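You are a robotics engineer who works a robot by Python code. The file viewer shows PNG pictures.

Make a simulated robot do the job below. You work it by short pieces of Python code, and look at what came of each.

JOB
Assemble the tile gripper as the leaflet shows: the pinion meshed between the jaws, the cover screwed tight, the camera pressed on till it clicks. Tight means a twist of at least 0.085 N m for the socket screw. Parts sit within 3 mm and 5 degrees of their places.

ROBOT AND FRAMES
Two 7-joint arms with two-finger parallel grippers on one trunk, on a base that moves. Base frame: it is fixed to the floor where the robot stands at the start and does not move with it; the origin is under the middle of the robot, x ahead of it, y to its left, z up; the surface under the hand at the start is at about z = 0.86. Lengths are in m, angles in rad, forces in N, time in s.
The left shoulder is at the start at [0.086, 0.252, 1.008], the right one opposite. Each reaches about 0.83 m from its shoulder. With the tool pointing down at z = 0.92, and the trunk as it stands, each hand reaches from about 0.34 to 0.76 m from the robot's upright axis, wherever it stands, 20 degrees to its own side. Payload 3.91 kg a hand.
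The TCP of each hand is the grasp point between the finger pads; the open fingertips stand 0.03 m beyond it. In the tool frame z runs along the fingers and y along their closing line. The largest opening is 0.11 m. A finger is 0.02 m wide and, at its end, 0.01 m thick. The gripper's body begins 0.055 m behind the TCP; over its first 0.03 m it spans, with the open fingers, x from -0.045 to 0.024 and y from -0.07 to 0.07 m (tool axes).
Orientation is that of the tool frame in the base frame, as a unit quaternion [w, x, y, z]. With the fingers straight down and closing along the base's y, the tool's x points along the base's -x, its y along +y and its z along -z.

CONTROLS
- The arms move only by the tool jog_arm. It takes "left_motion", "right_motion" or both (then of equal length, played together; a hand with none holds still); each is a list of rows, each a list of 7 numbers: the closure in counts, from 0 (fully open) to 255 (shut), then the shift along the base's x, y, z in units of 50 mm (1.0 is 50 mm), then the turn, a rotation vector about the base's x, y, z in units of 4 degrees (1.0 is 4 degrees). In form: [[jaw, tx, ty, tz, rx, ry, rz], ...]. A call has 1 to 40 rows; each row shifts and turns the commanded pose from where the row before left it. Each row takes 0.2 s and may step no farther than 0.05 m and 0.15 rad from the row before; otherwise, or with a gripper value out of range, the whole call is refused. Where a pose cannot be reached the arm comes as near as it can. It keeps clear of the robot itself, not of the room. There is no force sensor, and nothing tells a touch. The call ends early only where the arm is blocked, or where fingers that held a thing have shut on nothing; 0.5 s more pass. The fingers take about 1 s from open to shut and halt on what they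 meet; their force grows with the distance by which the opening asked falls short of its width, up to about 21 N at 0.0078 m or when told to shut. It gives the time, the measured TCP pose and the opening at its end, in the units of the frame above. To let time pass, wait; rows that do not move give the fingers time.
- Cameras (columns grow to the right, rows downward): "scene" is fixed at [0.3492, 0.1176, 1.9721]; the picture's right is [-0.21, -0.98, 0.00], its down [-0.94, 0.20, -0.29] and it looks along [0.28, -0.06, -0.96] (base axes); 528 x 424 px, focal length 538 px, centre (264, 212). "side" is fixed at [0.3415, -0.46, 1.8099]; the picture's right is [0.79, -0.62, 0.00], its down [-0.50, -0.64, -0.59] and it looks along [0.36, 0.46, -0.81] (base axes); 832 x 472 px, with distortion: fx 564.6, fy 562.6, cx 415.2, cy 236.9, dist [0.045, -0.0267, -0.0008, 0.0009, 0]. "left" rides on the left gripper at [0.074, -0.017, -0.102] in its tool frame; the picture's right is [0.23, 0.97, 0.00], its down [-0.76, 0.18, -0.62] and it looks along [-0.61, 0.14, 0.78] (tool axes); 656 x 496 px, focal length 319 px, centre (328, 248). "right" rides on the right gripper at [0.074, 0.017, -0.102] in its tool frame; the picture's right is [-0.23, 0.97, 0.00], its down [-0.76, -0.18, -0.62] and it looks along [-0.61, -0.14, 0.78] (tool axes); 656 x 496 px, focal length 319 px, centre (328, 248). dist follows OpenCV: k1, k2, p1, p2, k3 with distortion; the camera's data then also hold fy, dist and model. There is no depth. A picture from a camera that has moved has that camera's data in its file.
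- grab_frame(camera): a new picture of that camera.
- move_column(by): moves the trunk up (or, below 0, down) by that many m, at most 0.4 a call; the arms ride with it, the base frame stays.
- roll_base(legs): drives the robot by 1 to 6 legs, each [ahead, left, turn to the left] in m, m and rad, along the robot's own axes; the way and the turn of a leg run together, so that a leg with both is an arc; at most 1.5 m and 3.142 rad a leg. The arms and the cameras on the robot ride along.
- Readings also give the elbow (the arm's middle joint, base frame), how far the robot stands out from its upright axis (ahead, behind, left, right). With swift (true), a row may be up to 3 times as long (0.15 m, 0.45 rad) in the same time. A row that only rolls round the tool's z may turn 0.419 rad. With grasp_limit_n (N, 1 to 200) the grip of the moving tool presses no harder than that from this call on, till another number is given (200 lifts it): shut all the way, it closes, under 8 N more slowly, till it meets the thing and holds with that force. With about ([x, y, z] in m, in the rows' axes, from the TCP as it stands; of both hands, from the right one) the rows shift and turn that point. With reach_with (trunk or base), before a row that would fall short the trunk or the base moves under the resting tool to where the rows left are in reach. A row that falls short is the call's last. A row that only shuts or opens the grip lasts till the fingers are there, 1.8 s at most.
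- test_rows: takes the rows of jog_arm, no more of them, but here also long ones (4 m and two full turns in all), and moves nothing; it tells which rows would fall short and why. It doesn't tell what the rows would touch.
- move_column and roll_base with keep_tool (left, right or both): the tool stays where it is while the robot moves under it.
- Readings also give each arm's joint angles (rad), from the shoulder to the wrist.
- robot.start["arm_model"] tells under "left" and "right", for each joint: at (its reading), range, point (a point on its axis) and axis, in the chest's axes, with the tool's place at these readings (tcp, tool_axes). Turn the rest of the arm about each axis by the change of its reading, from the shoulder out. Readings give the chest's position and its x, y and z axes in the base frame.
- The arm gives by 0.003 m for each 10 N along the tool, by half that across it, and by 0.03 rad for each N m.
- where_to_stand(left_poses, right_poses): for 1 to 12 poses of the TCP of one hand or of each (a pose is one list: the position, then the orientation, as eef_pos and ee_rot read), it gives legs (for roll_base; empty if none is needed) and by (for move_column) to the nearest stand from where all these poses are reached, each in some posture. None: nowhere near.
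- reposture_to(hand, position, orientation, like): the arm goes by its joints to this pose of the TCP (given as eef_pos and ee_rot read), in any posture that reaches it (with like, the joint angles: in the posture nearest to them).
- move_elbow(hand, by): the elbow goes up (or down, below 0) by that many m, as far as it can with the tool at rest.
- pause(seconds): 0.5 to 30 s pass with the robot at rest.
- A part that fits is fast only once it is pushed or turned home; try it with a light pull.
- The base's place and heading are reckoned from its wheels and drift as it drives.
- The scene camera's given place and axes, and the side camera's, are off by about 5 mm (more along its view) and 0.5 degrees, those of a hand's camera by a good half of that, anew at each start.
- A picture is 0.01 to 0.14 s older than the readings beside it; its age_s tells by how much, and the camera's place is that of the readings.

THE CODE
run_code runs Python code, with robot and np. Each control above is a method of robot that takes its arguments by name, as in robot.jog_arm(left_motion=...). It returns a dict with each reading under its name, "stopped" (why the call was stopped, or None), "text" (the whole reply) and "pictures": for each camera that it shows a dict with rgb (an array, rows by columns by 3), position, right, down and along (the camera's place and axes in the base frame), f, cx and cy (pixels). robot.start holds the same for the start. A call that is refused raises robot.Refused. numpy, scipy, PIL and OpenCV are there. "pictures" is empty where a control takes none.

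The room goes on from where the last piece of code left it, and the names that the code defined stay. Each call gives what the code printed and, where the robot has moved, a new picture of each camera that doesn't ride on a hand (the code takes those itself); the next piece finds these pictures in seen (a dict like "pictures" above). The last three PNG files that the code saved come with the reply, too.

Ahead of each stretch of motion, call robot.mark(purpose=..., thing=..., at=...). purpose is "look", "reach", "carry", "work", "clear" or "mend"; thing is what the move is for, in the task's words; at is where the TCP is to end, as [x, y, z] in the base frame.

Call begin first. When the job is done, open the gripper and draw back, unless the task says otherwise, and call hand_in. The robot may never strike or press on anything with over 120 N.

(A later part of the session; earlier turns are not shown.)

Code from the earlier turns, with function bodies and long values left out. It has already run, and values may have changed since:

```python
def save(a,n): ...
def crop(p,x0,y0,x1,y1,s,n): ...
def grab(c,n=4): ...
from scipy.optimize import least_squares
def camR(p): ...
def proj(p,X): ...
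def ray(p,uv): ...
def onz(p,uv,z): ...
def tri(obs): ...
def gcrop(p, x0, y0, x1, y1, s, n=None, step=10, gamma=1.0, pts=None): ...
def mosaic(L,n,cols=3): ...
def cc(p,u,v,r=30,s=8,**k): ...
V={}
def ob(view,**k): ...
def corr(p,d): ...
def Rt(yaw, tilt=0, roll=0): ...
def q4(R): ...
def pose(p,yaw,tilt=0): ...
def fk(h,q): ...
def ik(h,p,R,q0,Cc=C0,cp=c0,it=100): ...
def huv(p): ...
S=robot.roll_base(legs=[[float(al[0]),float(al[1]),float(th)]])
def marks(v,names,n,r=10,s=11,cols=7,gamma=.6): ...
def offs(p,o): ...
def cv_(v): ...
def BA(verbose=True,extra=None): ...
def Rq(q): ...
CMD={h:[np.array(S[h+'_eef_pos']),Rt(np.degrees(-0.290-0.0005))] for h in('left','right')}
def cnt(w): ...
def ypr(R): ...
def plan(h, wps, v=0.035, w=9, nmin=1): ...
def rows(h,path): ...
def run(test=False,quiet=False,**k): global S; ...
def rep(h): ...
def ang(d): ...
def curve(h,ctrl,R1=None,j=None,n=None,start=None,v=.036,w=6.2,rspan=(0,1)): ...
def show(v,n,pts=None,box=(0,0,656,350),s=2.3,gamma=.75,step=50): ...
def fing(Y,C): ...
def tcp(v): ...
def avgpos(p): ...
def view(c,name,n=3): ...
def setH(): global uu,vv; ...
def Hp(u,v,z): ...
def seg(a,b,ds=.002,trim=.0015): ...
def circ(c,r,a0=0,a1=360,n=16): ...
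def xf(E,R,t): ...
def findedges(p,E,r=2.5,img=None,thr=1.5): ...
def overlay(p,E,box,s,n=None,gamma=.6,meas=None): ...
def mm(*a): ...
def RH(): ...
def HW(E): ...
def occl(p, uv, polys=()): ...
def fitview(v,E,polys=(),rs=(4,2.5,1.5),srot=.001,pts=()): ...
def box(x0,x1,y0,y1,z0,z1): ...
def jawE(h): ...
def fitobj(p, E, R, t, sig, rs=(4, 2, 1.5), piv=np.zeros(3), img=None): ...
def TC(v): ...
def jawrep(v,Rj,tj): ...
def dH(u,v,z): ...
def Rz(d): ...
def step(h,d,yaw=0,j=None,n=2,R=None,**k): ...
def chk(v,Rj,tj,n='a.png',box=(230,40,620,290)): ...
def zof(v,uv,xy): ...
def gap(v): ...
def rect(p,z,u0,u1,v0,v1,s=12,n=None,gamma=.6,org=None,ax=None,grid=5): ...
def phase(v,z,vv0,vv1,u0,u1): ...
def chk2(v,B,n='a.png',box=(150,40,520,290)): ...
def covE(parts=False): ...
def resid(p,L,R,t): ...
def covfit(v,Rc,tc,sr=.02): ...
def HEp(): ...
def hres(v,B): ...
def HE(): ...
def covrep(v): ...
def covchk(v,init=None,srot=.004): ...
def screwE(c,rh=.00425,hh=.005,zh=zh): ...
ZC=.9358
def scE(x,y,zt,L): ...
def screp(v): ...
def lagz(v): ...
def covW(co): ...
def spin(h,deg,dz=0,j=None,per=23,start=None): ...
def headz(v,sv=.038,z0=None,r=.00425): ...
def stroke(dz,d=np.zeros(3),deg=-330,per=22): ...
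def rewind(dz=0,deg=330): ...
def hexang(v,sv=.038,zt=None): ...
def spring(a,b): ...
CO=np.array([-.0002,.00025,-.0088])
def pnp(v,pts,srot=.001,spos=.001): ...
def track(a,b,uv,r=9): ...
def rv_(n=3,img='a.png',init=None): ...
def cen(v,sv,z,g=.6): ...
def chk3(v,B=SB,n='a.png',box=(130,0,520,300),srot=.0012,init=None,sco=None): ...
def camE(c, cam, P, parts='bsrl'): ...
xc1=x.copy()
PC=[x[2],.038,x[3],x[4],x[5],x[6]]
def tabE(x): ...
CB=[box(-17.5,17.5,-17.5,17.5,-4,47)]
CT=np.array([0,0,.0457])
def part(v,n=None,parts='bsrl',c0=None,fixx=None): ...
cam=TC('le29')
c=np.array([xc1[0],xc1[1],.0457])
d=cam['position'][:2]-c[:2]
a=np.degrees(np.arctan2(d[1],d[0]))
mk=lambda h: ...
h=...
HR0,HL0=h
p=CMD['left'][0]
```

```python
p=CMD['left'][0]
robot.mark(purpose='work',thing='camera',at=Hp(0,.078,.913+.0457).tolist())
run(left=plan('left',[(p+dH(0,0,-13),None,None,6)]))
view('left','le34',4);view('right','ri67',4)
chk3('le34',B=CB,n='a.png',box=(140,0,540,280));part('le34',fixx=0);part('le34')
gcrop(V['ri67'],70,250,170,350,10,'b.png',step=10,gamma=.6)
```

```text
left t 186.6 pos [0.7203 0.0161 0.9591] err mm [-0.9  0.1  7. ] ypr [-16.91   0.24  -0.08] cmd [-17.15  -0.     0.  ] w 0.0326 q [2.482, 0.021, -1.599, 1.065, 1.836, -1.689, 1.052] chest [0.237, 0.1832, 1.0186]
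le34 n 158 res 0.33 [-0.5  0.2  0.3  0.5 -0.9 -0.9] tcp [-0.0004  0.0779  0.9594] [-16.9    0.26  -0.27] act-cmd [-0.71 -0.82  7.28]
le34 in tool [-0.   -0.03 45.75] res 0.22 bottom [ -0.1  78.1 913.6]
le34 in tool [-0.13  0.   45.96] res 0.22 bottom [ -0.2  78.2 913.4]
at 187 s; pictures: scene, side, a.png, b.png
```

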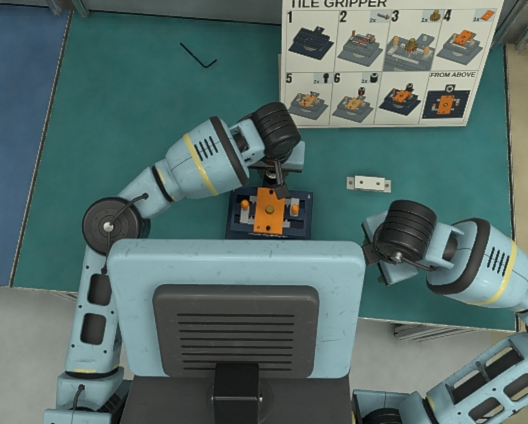

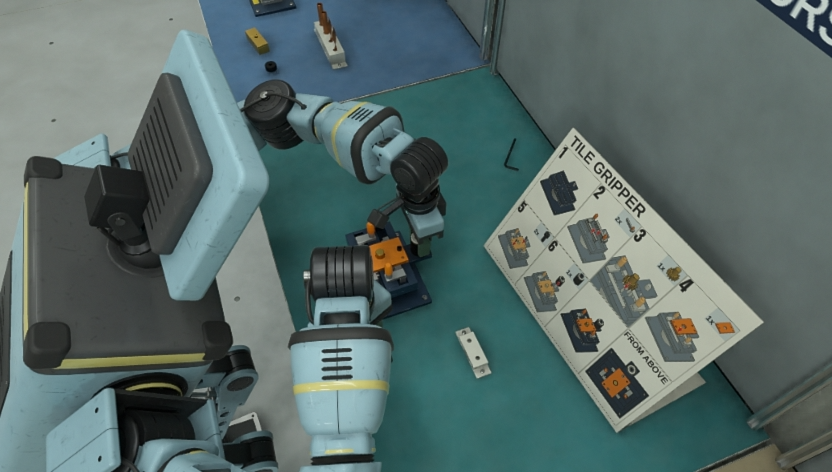

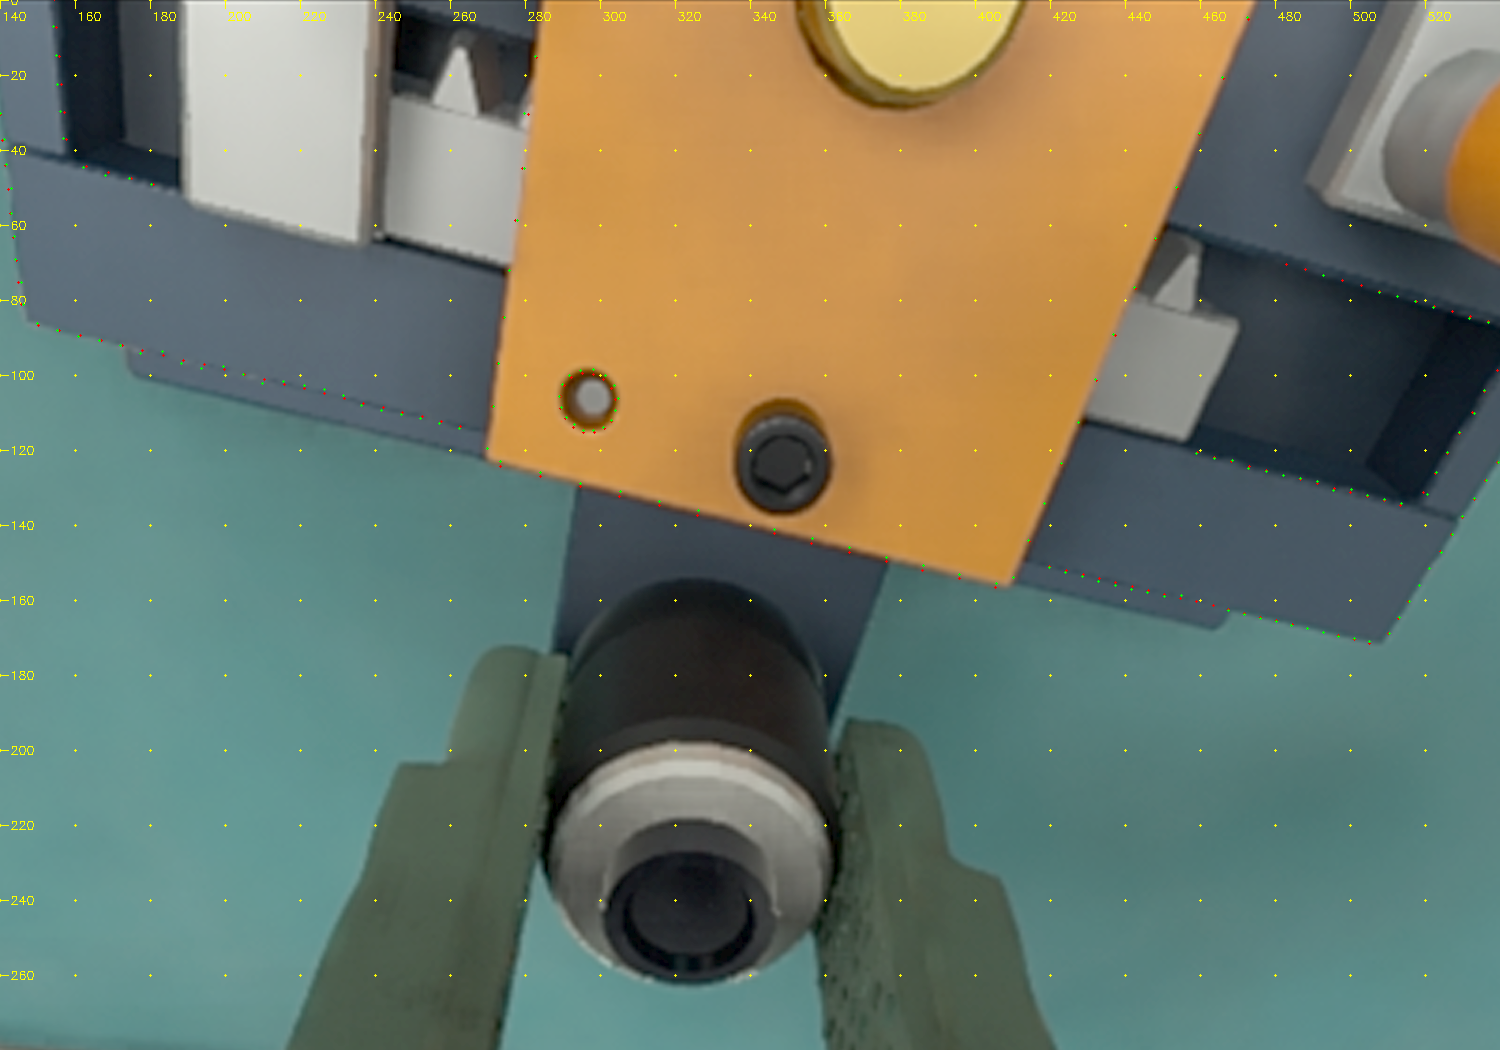

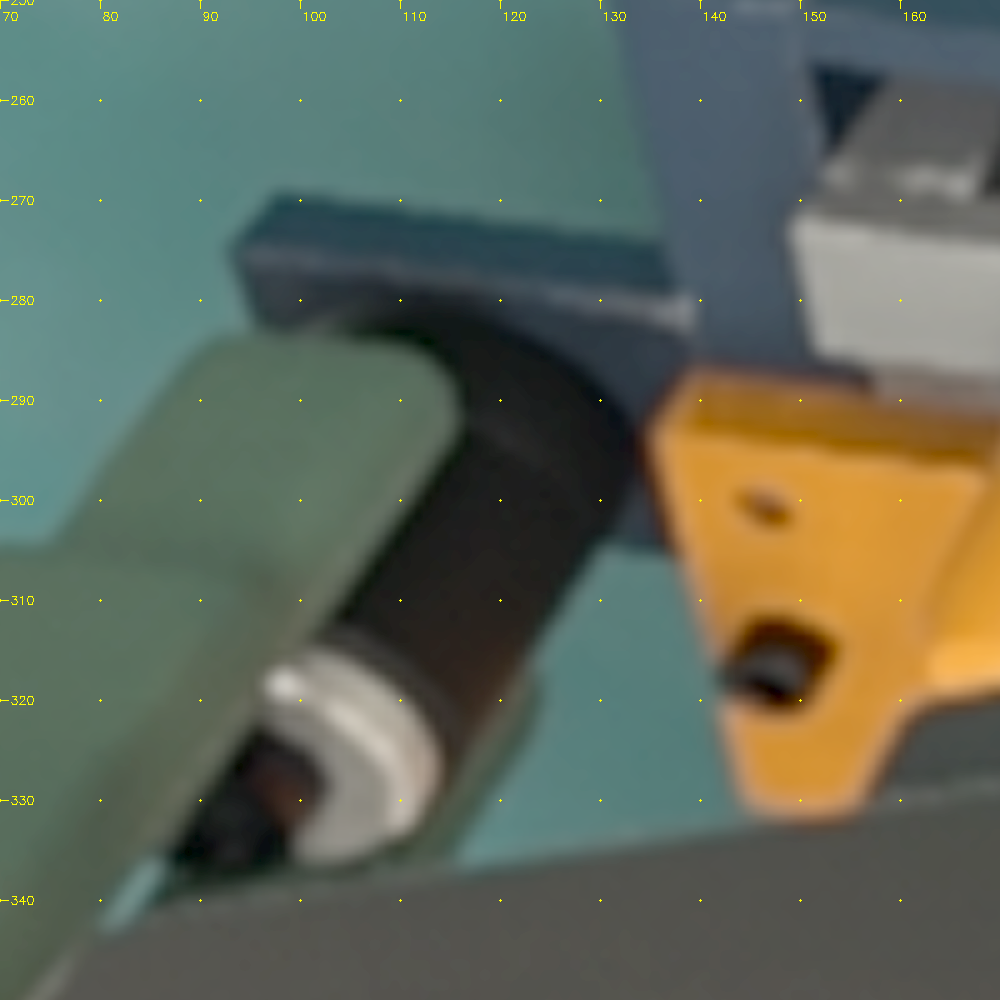

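```python
p=CMD['left'][0]
run(left=plan('left',[(p+dH(0,0,7),None,None,2),(p+dH(0,0,9.7),None,None,2)]))
view('left','le35',4);view('right','ri68',4)
chk3('le35',B=CB,n='a.png',box=(140,0,540,280));part('le35',fixx=0);part('le35')
gcrop(V['ri68'],70,250,170,350,10,'b.png',step=10,gamma=.6)
```

```text
left t 187.6 pos [0.7204 0.016  0.9591] err mm [-0.8 -0.  -2.7] ypr [-16.91   0.24  -0.08] cmd [-17.15  -0.     0.  ] w 0.0326 q [2.48, 0.021, -1.595, 1.066, 1.836, -1.693, 1.054] chest [0.2383, 0.1817, 1.0199]
le35 n 160 res 0.3 [-0.6  0.3  0.3  0.5 -0.2 -1.1] tcp [-0.0004  0.078   0.9594] [-16.88   0.16  -0.2 ] act-cmd [-0.6  -0.88 -2.43]
le35 in tool [-0.   -0.03 45.74] res 0.21 bottom [ -0.2  78.1 913.6]
le35 in tool [-0.17 -0.   45.99] res 0.19 bottom [ -0.2  78.3 913.4]
at 188 s; pictures: scene, side, a.png, b.png
```

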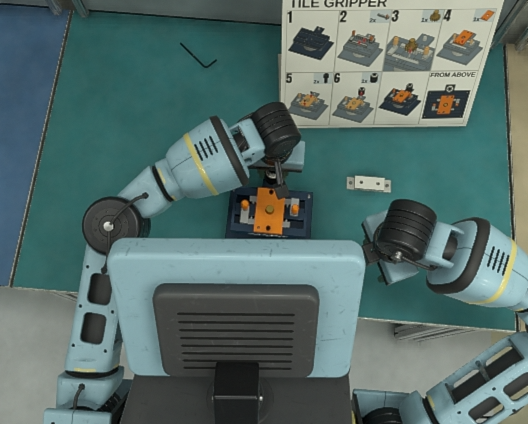

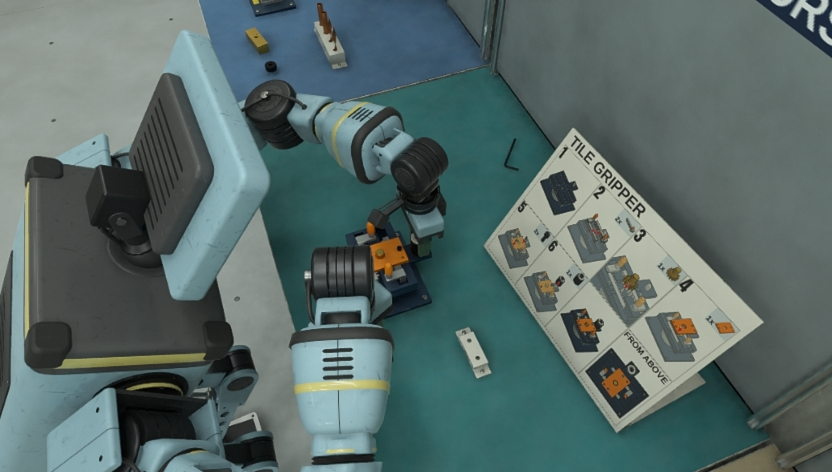

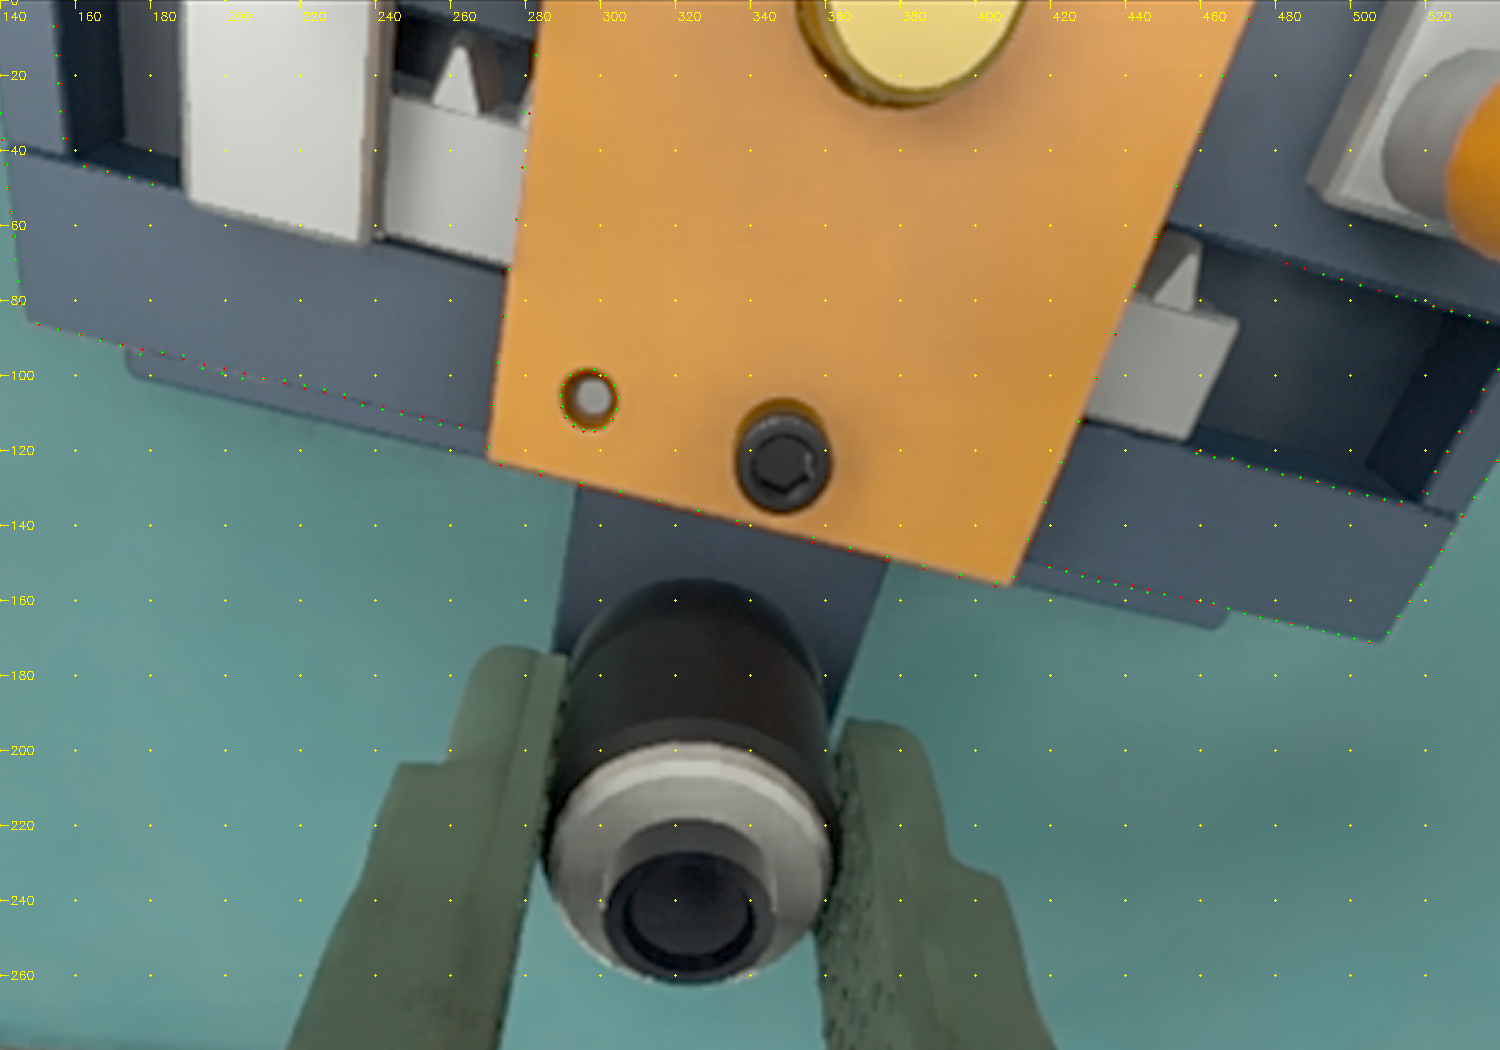

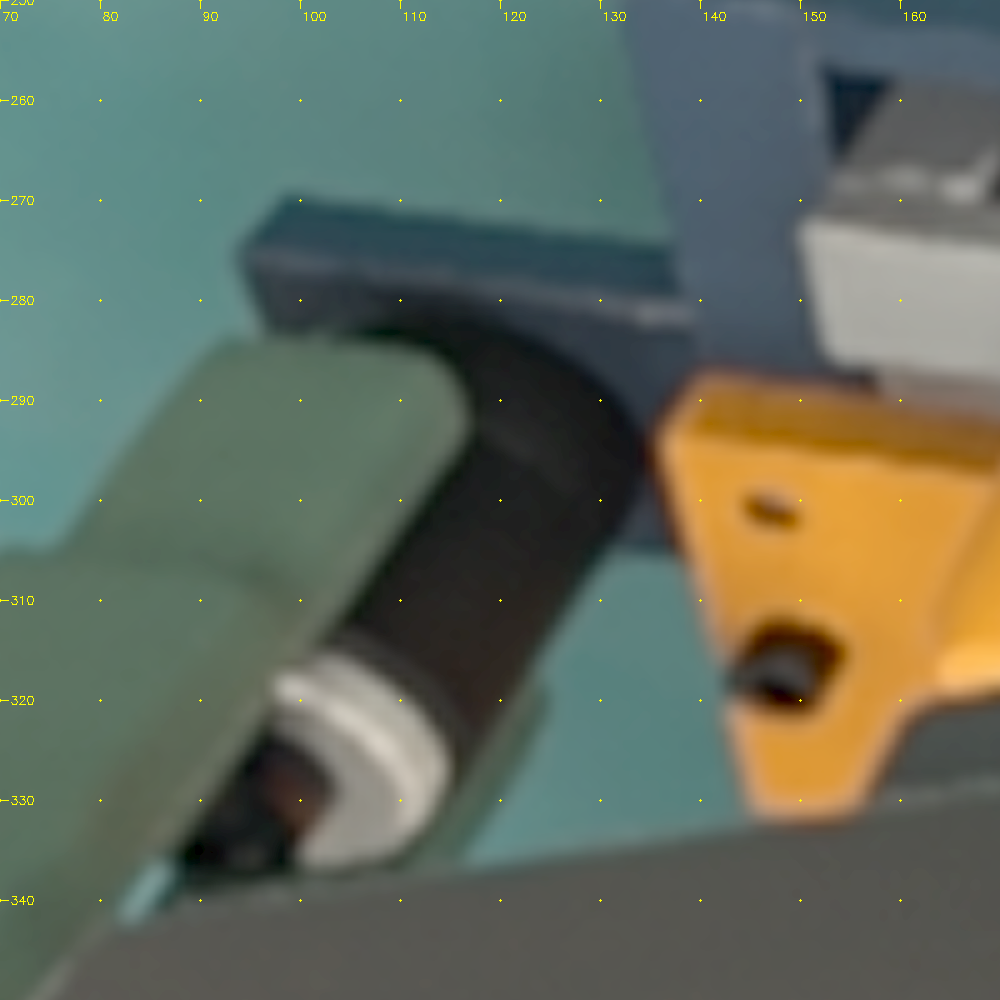

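```python
gl=Hp(-.17,.03,1.06)
robot.mark(purpose='clear',thing='camera',at=gl.tolist())
run(left=[(CMD['left'][0],CMD['left'][1],cnt(.06))])
view('left','le36',4);view('right','ri69',4)
chk3('le36',B=CB,n='a.png',box=(140,0,540,280));part('le36',fixx=0,c0=[0,0,.047]);part('le36',c0=[0,0,.047])
gcrop(V['ri69'],70,250,170,350,10,'b.png',step=10,gamma=.6)
```

```text
left t 188.4 pos [0.7207 0.0159 0.9614] err mm [-0.5 -0.1 -0.4] ypr [-16.91   0.24  -0.08] cmd [-17.15  -0.     0.  ] w 0.0599 q [2.484, 0.019, -1.593, 1.063, 1.836, -1.696, 1.052] chest [0.2382, 0.1817, 1.02]
le36 n 164 res 0.31 [ 0.1 -0.4  0.   0.8  0.1 -2.6] tcp [-0.0003  0.0781  0.9617] [-16.88   0.14  -0.19] act-cmd [-0.51 -0.95 -0.1 ]
le36 in tool [ 0.   -0.01 48.29] res 0.25 bottom [ -0.2  78.2 913.4]
le36 in tool [ 0.25 -0.06 47.91] res 0.21 bottom [ -0.1  78.  913.8]
at 188 s; pictures: scene, side, a.png, b.png
```

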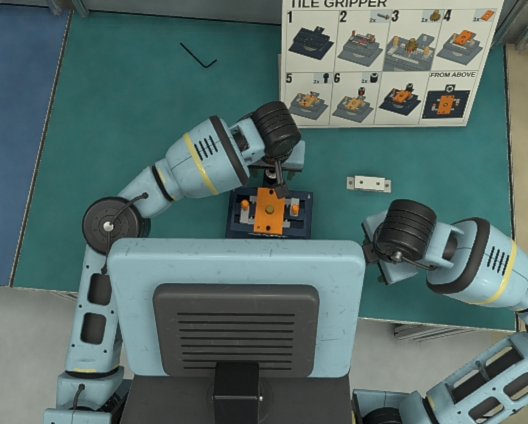

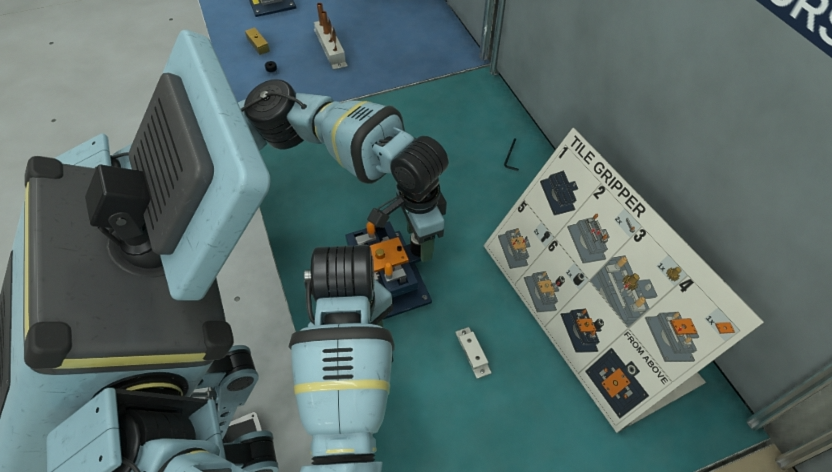

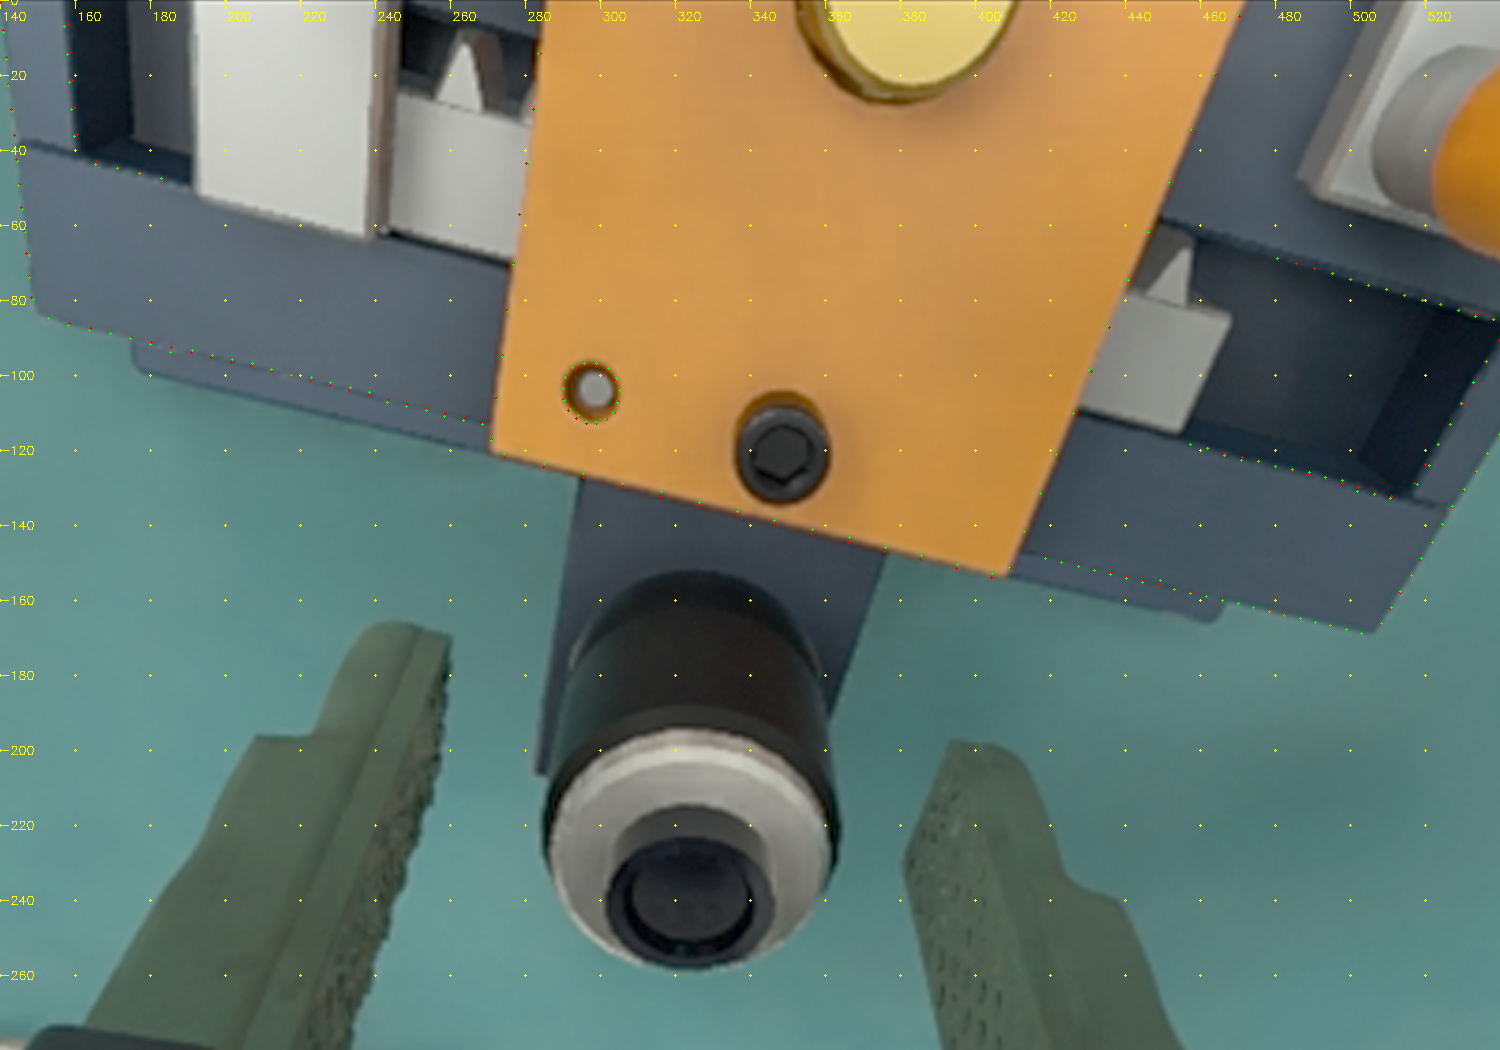

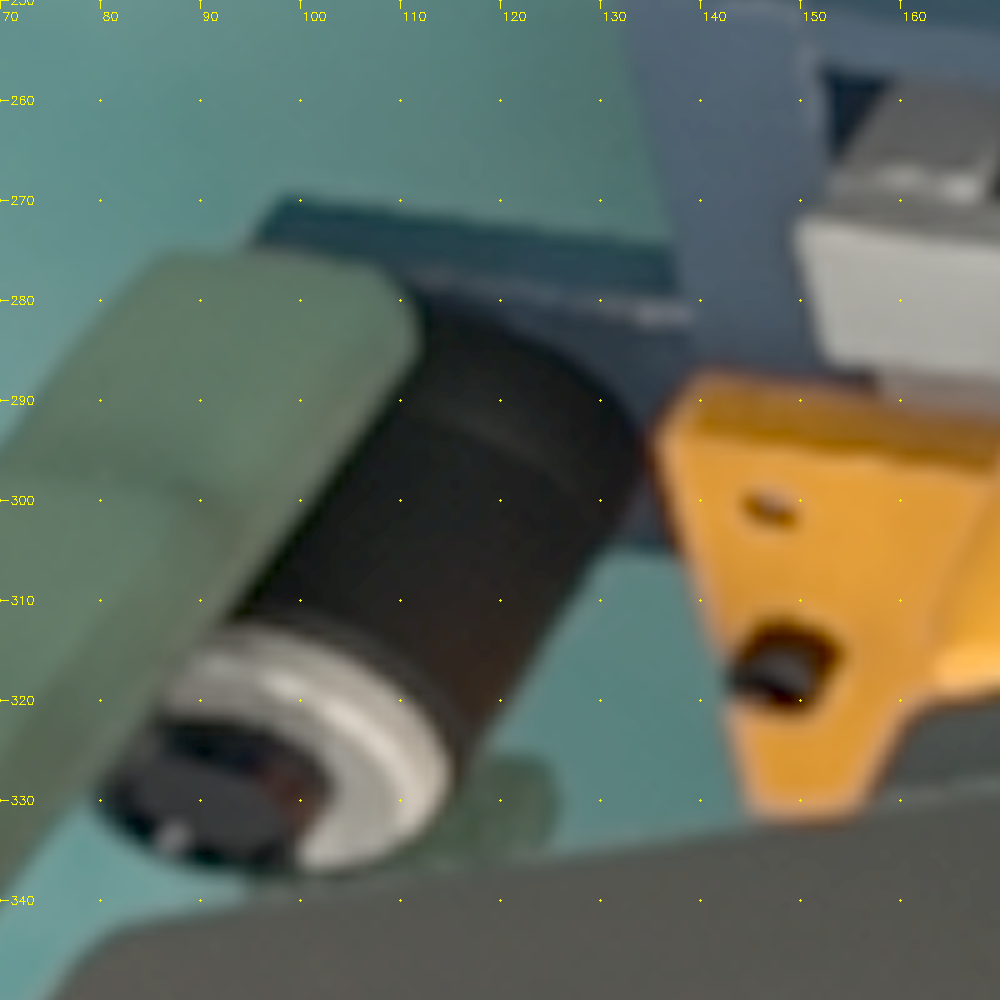

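```python
p0=CMD['left'][0];gl=Hp(-.18,-.04,1.07)
pl=curve('left',[p0+[0,0,.08],p0+[0,0,.11],Hp(-.06,.04,1.075),gl],None,None,n=11)
for p,R,j in pl[:6]: print(huv(p))
t=robot.test_rows(left_motion=rows('left',pl))['text'];print(t)
if 'every row is in reach' in t:
    robot.mark(purpose='clear',thing='camera',at=gl.tolist())
    run(left=pl)
    view('left','le37',6);view('right','ri70',4);view('scene','sc_c',8);view('side','si_c',8)
    gcrop(V['le37'],0,10,260,270,5,'a.png',step=50,gamma=.7)
    A=gcrop(V['sc_c'],220,155,320,245,7.5,step=50,gamma=.7);B=gcrop(V['sc_c'],415,72,475,126,12.5,step=50,gamma=.7)
    save(np.hstack([A[:675],B[:675]]),'b.png')
    gcrop(V['ri70'],70,250,170,350,10,'c.png',step=10,gamma=.6)
```

```text
[-0.0014  0.0783  0.9765]
[-0.0019  0.078   0.9984]
[-0.005   0.0759  1.0254]
[-0.0186  0.067   1.0516]
[-0.0441  0.0502  1.0651]
[-0.0726  0.0313  1.07  ]
every row is in reach
left t 191.1 pos [0.6577 0.2224 1.0698] err mm [-3.2  0.8 -0.2] ypr [-16.91   0.24  -0.08] cmd [-17.15  -0.     0.  ] w 0.0599 q [2.669, 0.611, -1.422, 1.73, 2.049, -1.902, 1.225] chest [0.2381, 0.1818, 1.0202]
at 191 s; pictures: scene, side, a.png, b.png, c.png
```

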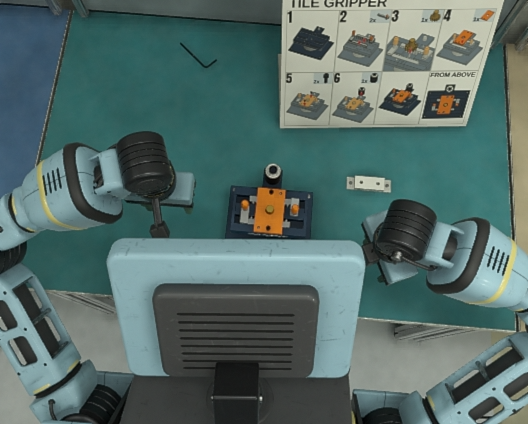

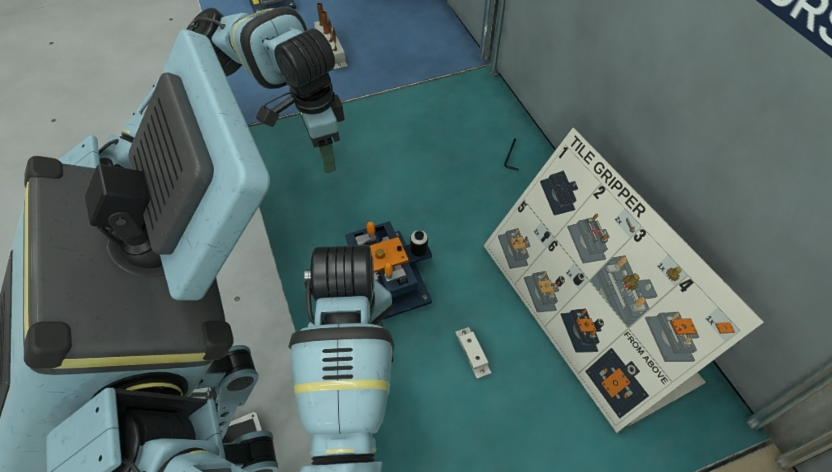

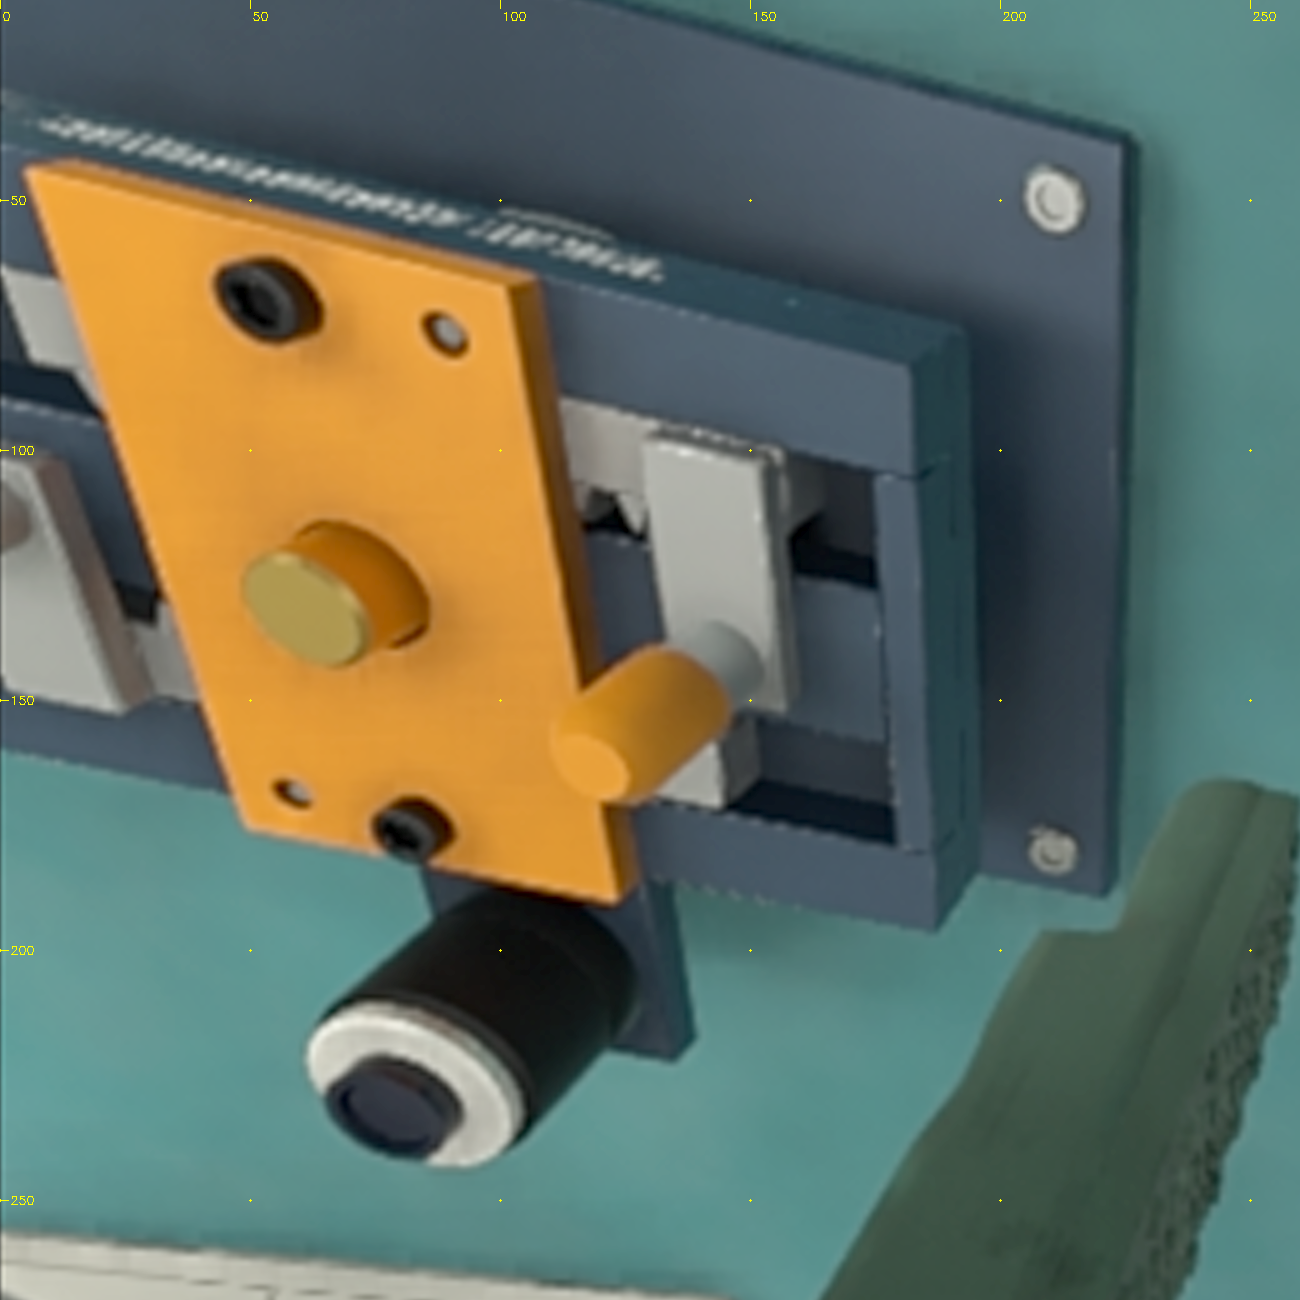

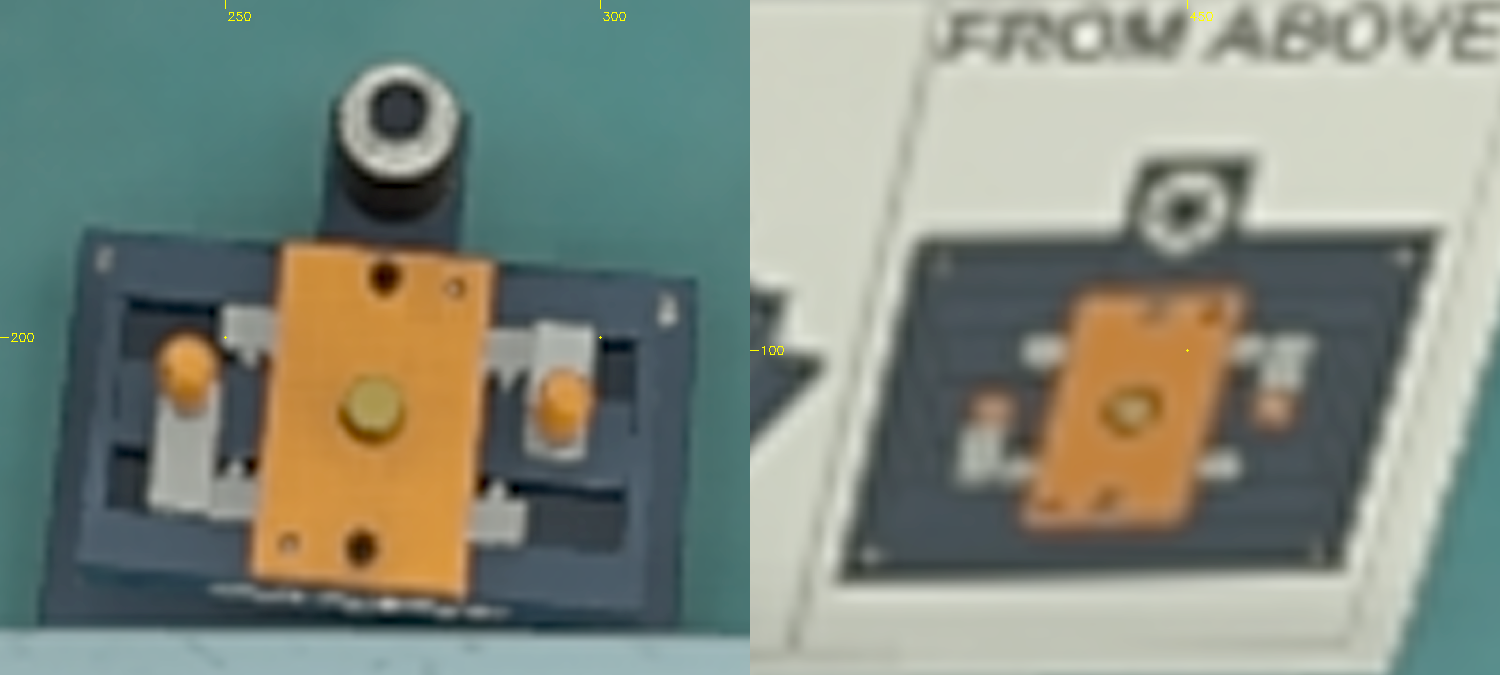

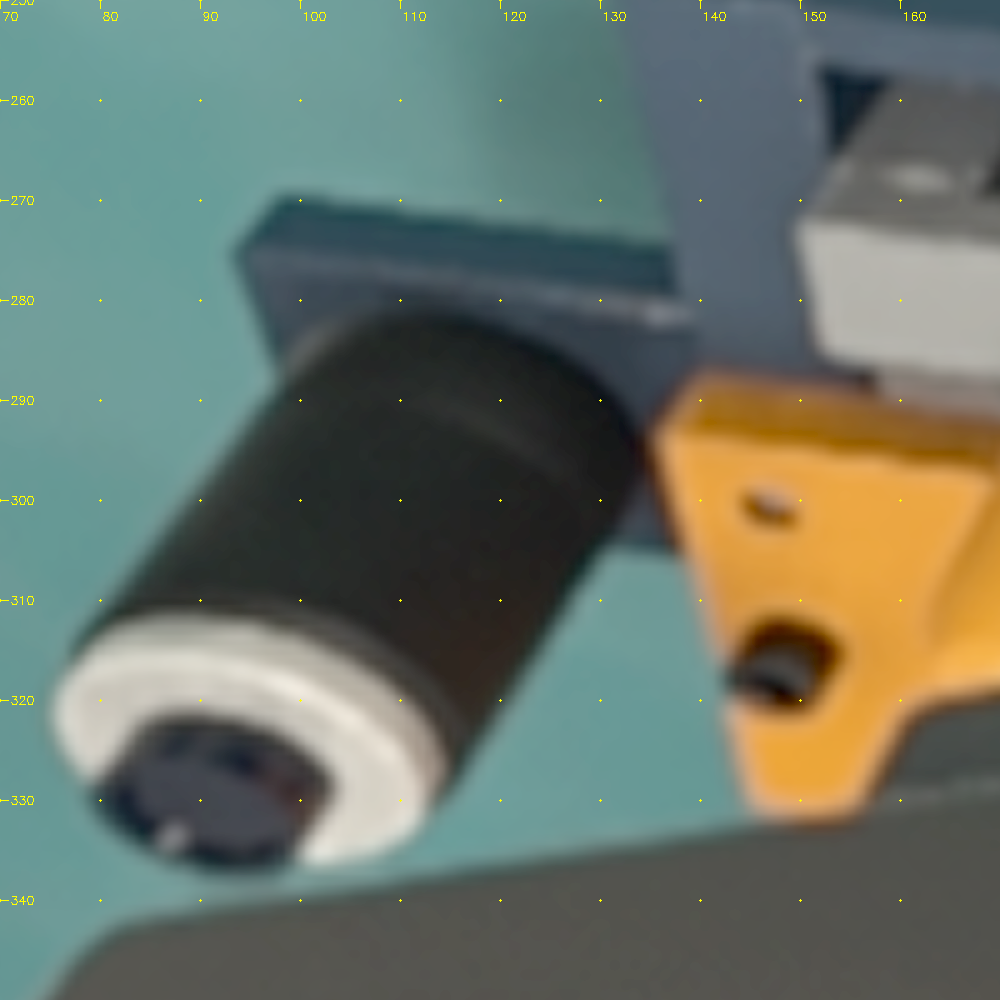

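```python
chk3('le37',B=[],n=None)
c=cv_('le37')
tiles=[]
for s in(-1,1):
    E=np.vstack([circ(Hp(0,.038*s,ZC),.0046,n=28),circ(Hp(0,.038*s,ZC+.0055),.0046,n=28)])
    q=proj(c,E[:,:3]).mean(0);x0,y0=int(q[0])-18,int(q[1])-18
    tiles.append(overlay(c,E,(x0,y0,x0+36,y0+36),20))
save(np.hstack(tiles),'a.png')
E=np.vstack([circ(Hp(0,.078,.913),.0165,n=40),circ(Hp(0,.078,.913+.0415),.0151,n=40),circ(Hp(-.0492,0,.974),.006,n=24),covW(CO)])
overlay(c,E,(0,30,200,260),6,'b.png')
print(S['text'])
```

```text
le37 n 238 res 0.24 [-1.5  0.9  0.9 -1.8 -0.1 -1.4] tcp [-0.1783 -0.0412  1.0701] [-16.96   0.25  -0.1 ] act-cmd [-1.63 -1.28  0.1 ]
t: 191.1
left_eef_pos: [0.6577, 0.2224, 1.0698]
left_ee_rot: [0.002, 0.147, 0.989, -0.001]
left_gripper_width: 0.0599
left_joint angles: [2.669, 0.611, -1.422, 1.73, 2.049, -1.902, 1.225]
left_elbow: [0.6177, 0.5044, 1.1455]
right_eef_pos: [0.4896, -0.1247, 1.0403]
right_ee_rot: [-0.001, 0.748, -0.664, 0.001]
right_gripper_width: 0.0598
right_joint angles: [2.766, 0.887, -1.529, 2.049, -1.007, 1.822, 2.403]
right_elbow: [0.2974, -0.3504, 1.139]
left joints allow a turn about the tool's z of: [4.189, -1.92]
trunk travel left (down, up): [-0.267, 0.247]
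robot x, y, heading: [0.1705, 0.2027, -0.291]
stands out: [0.508, 0.32, 0.488, 0.556]
chest position: [0.2381, 0.1818, 1.0202]
chest axes: [[0.7819, -0.2339, -0.5779], [0.2866, 0.9581, 0.0], [0.5537, -0.1656, 0.8161]]
at 191 s; pictures: a.png, b.png
```

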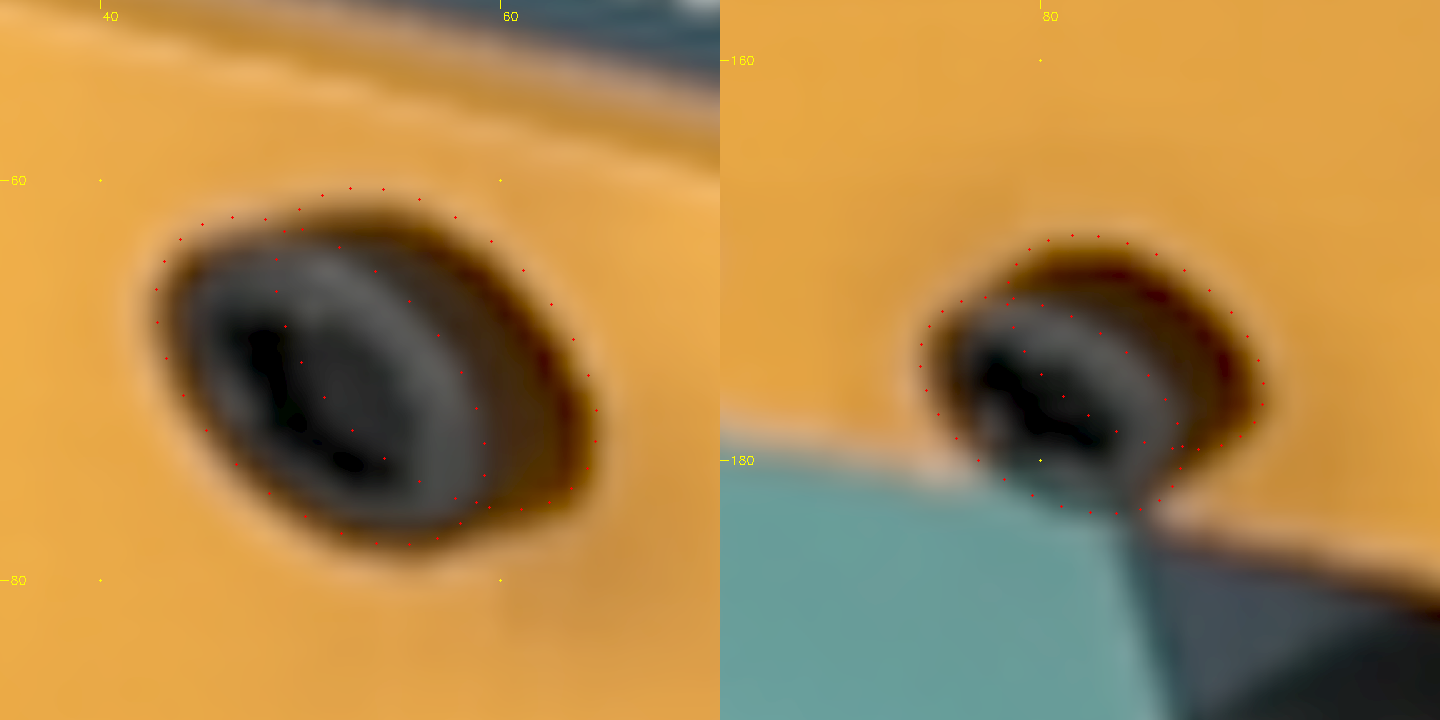

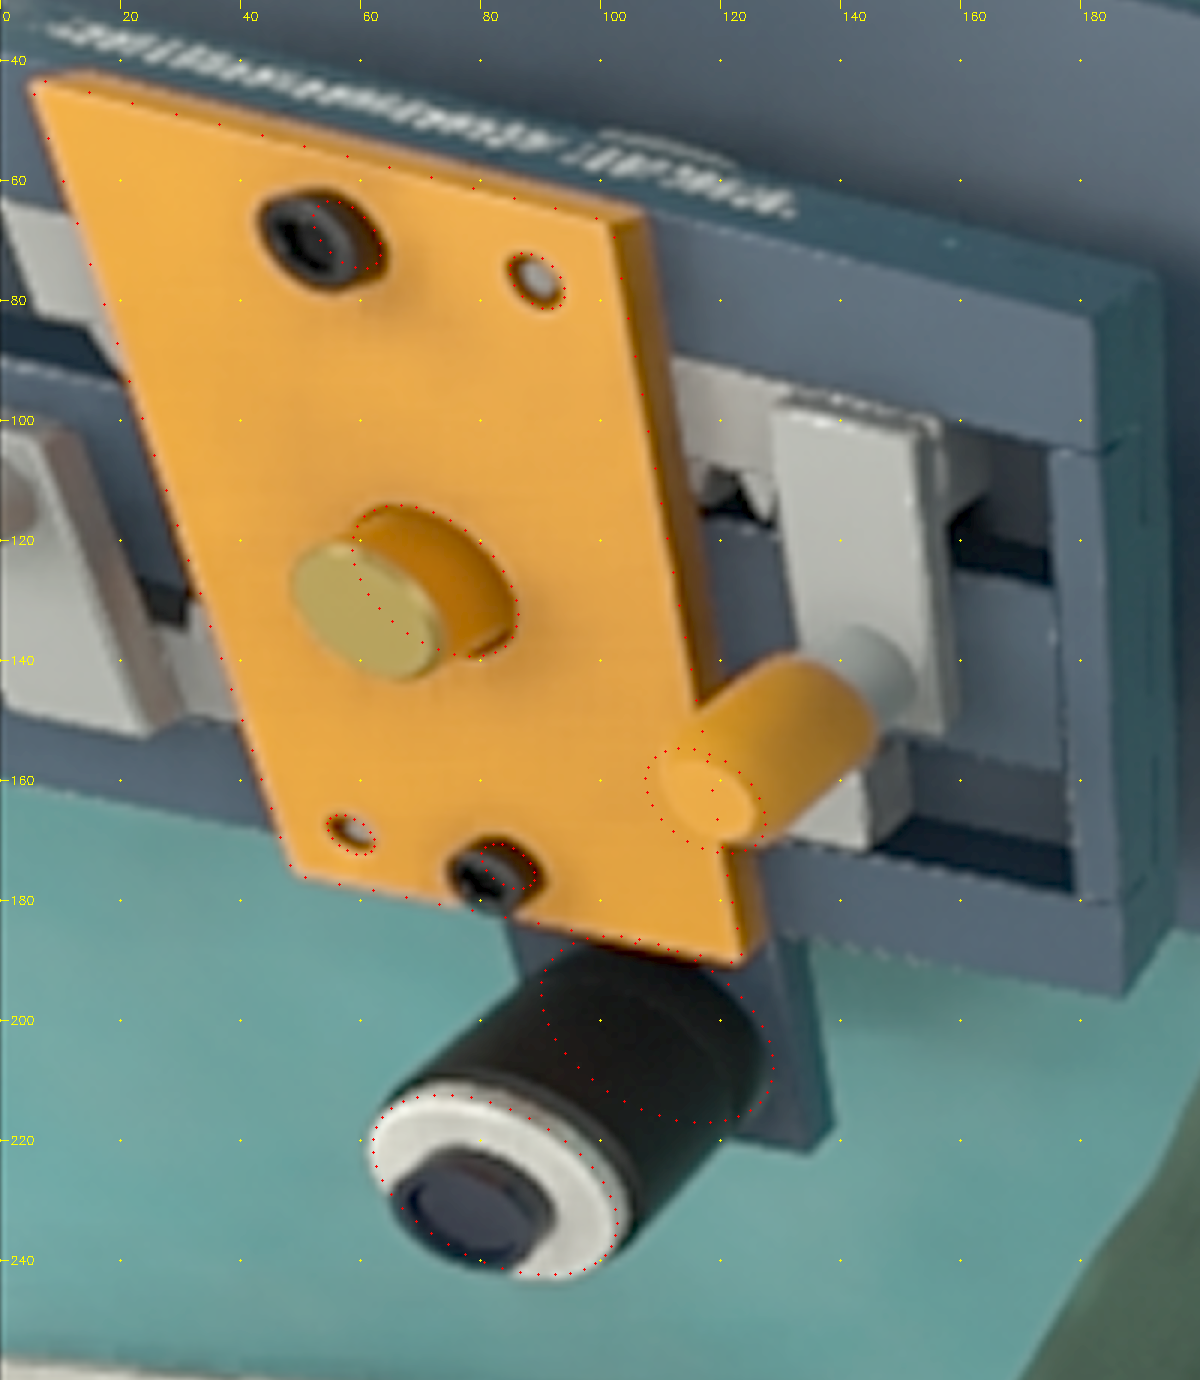

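Request:
hand_in()

```text
Handed in.
```

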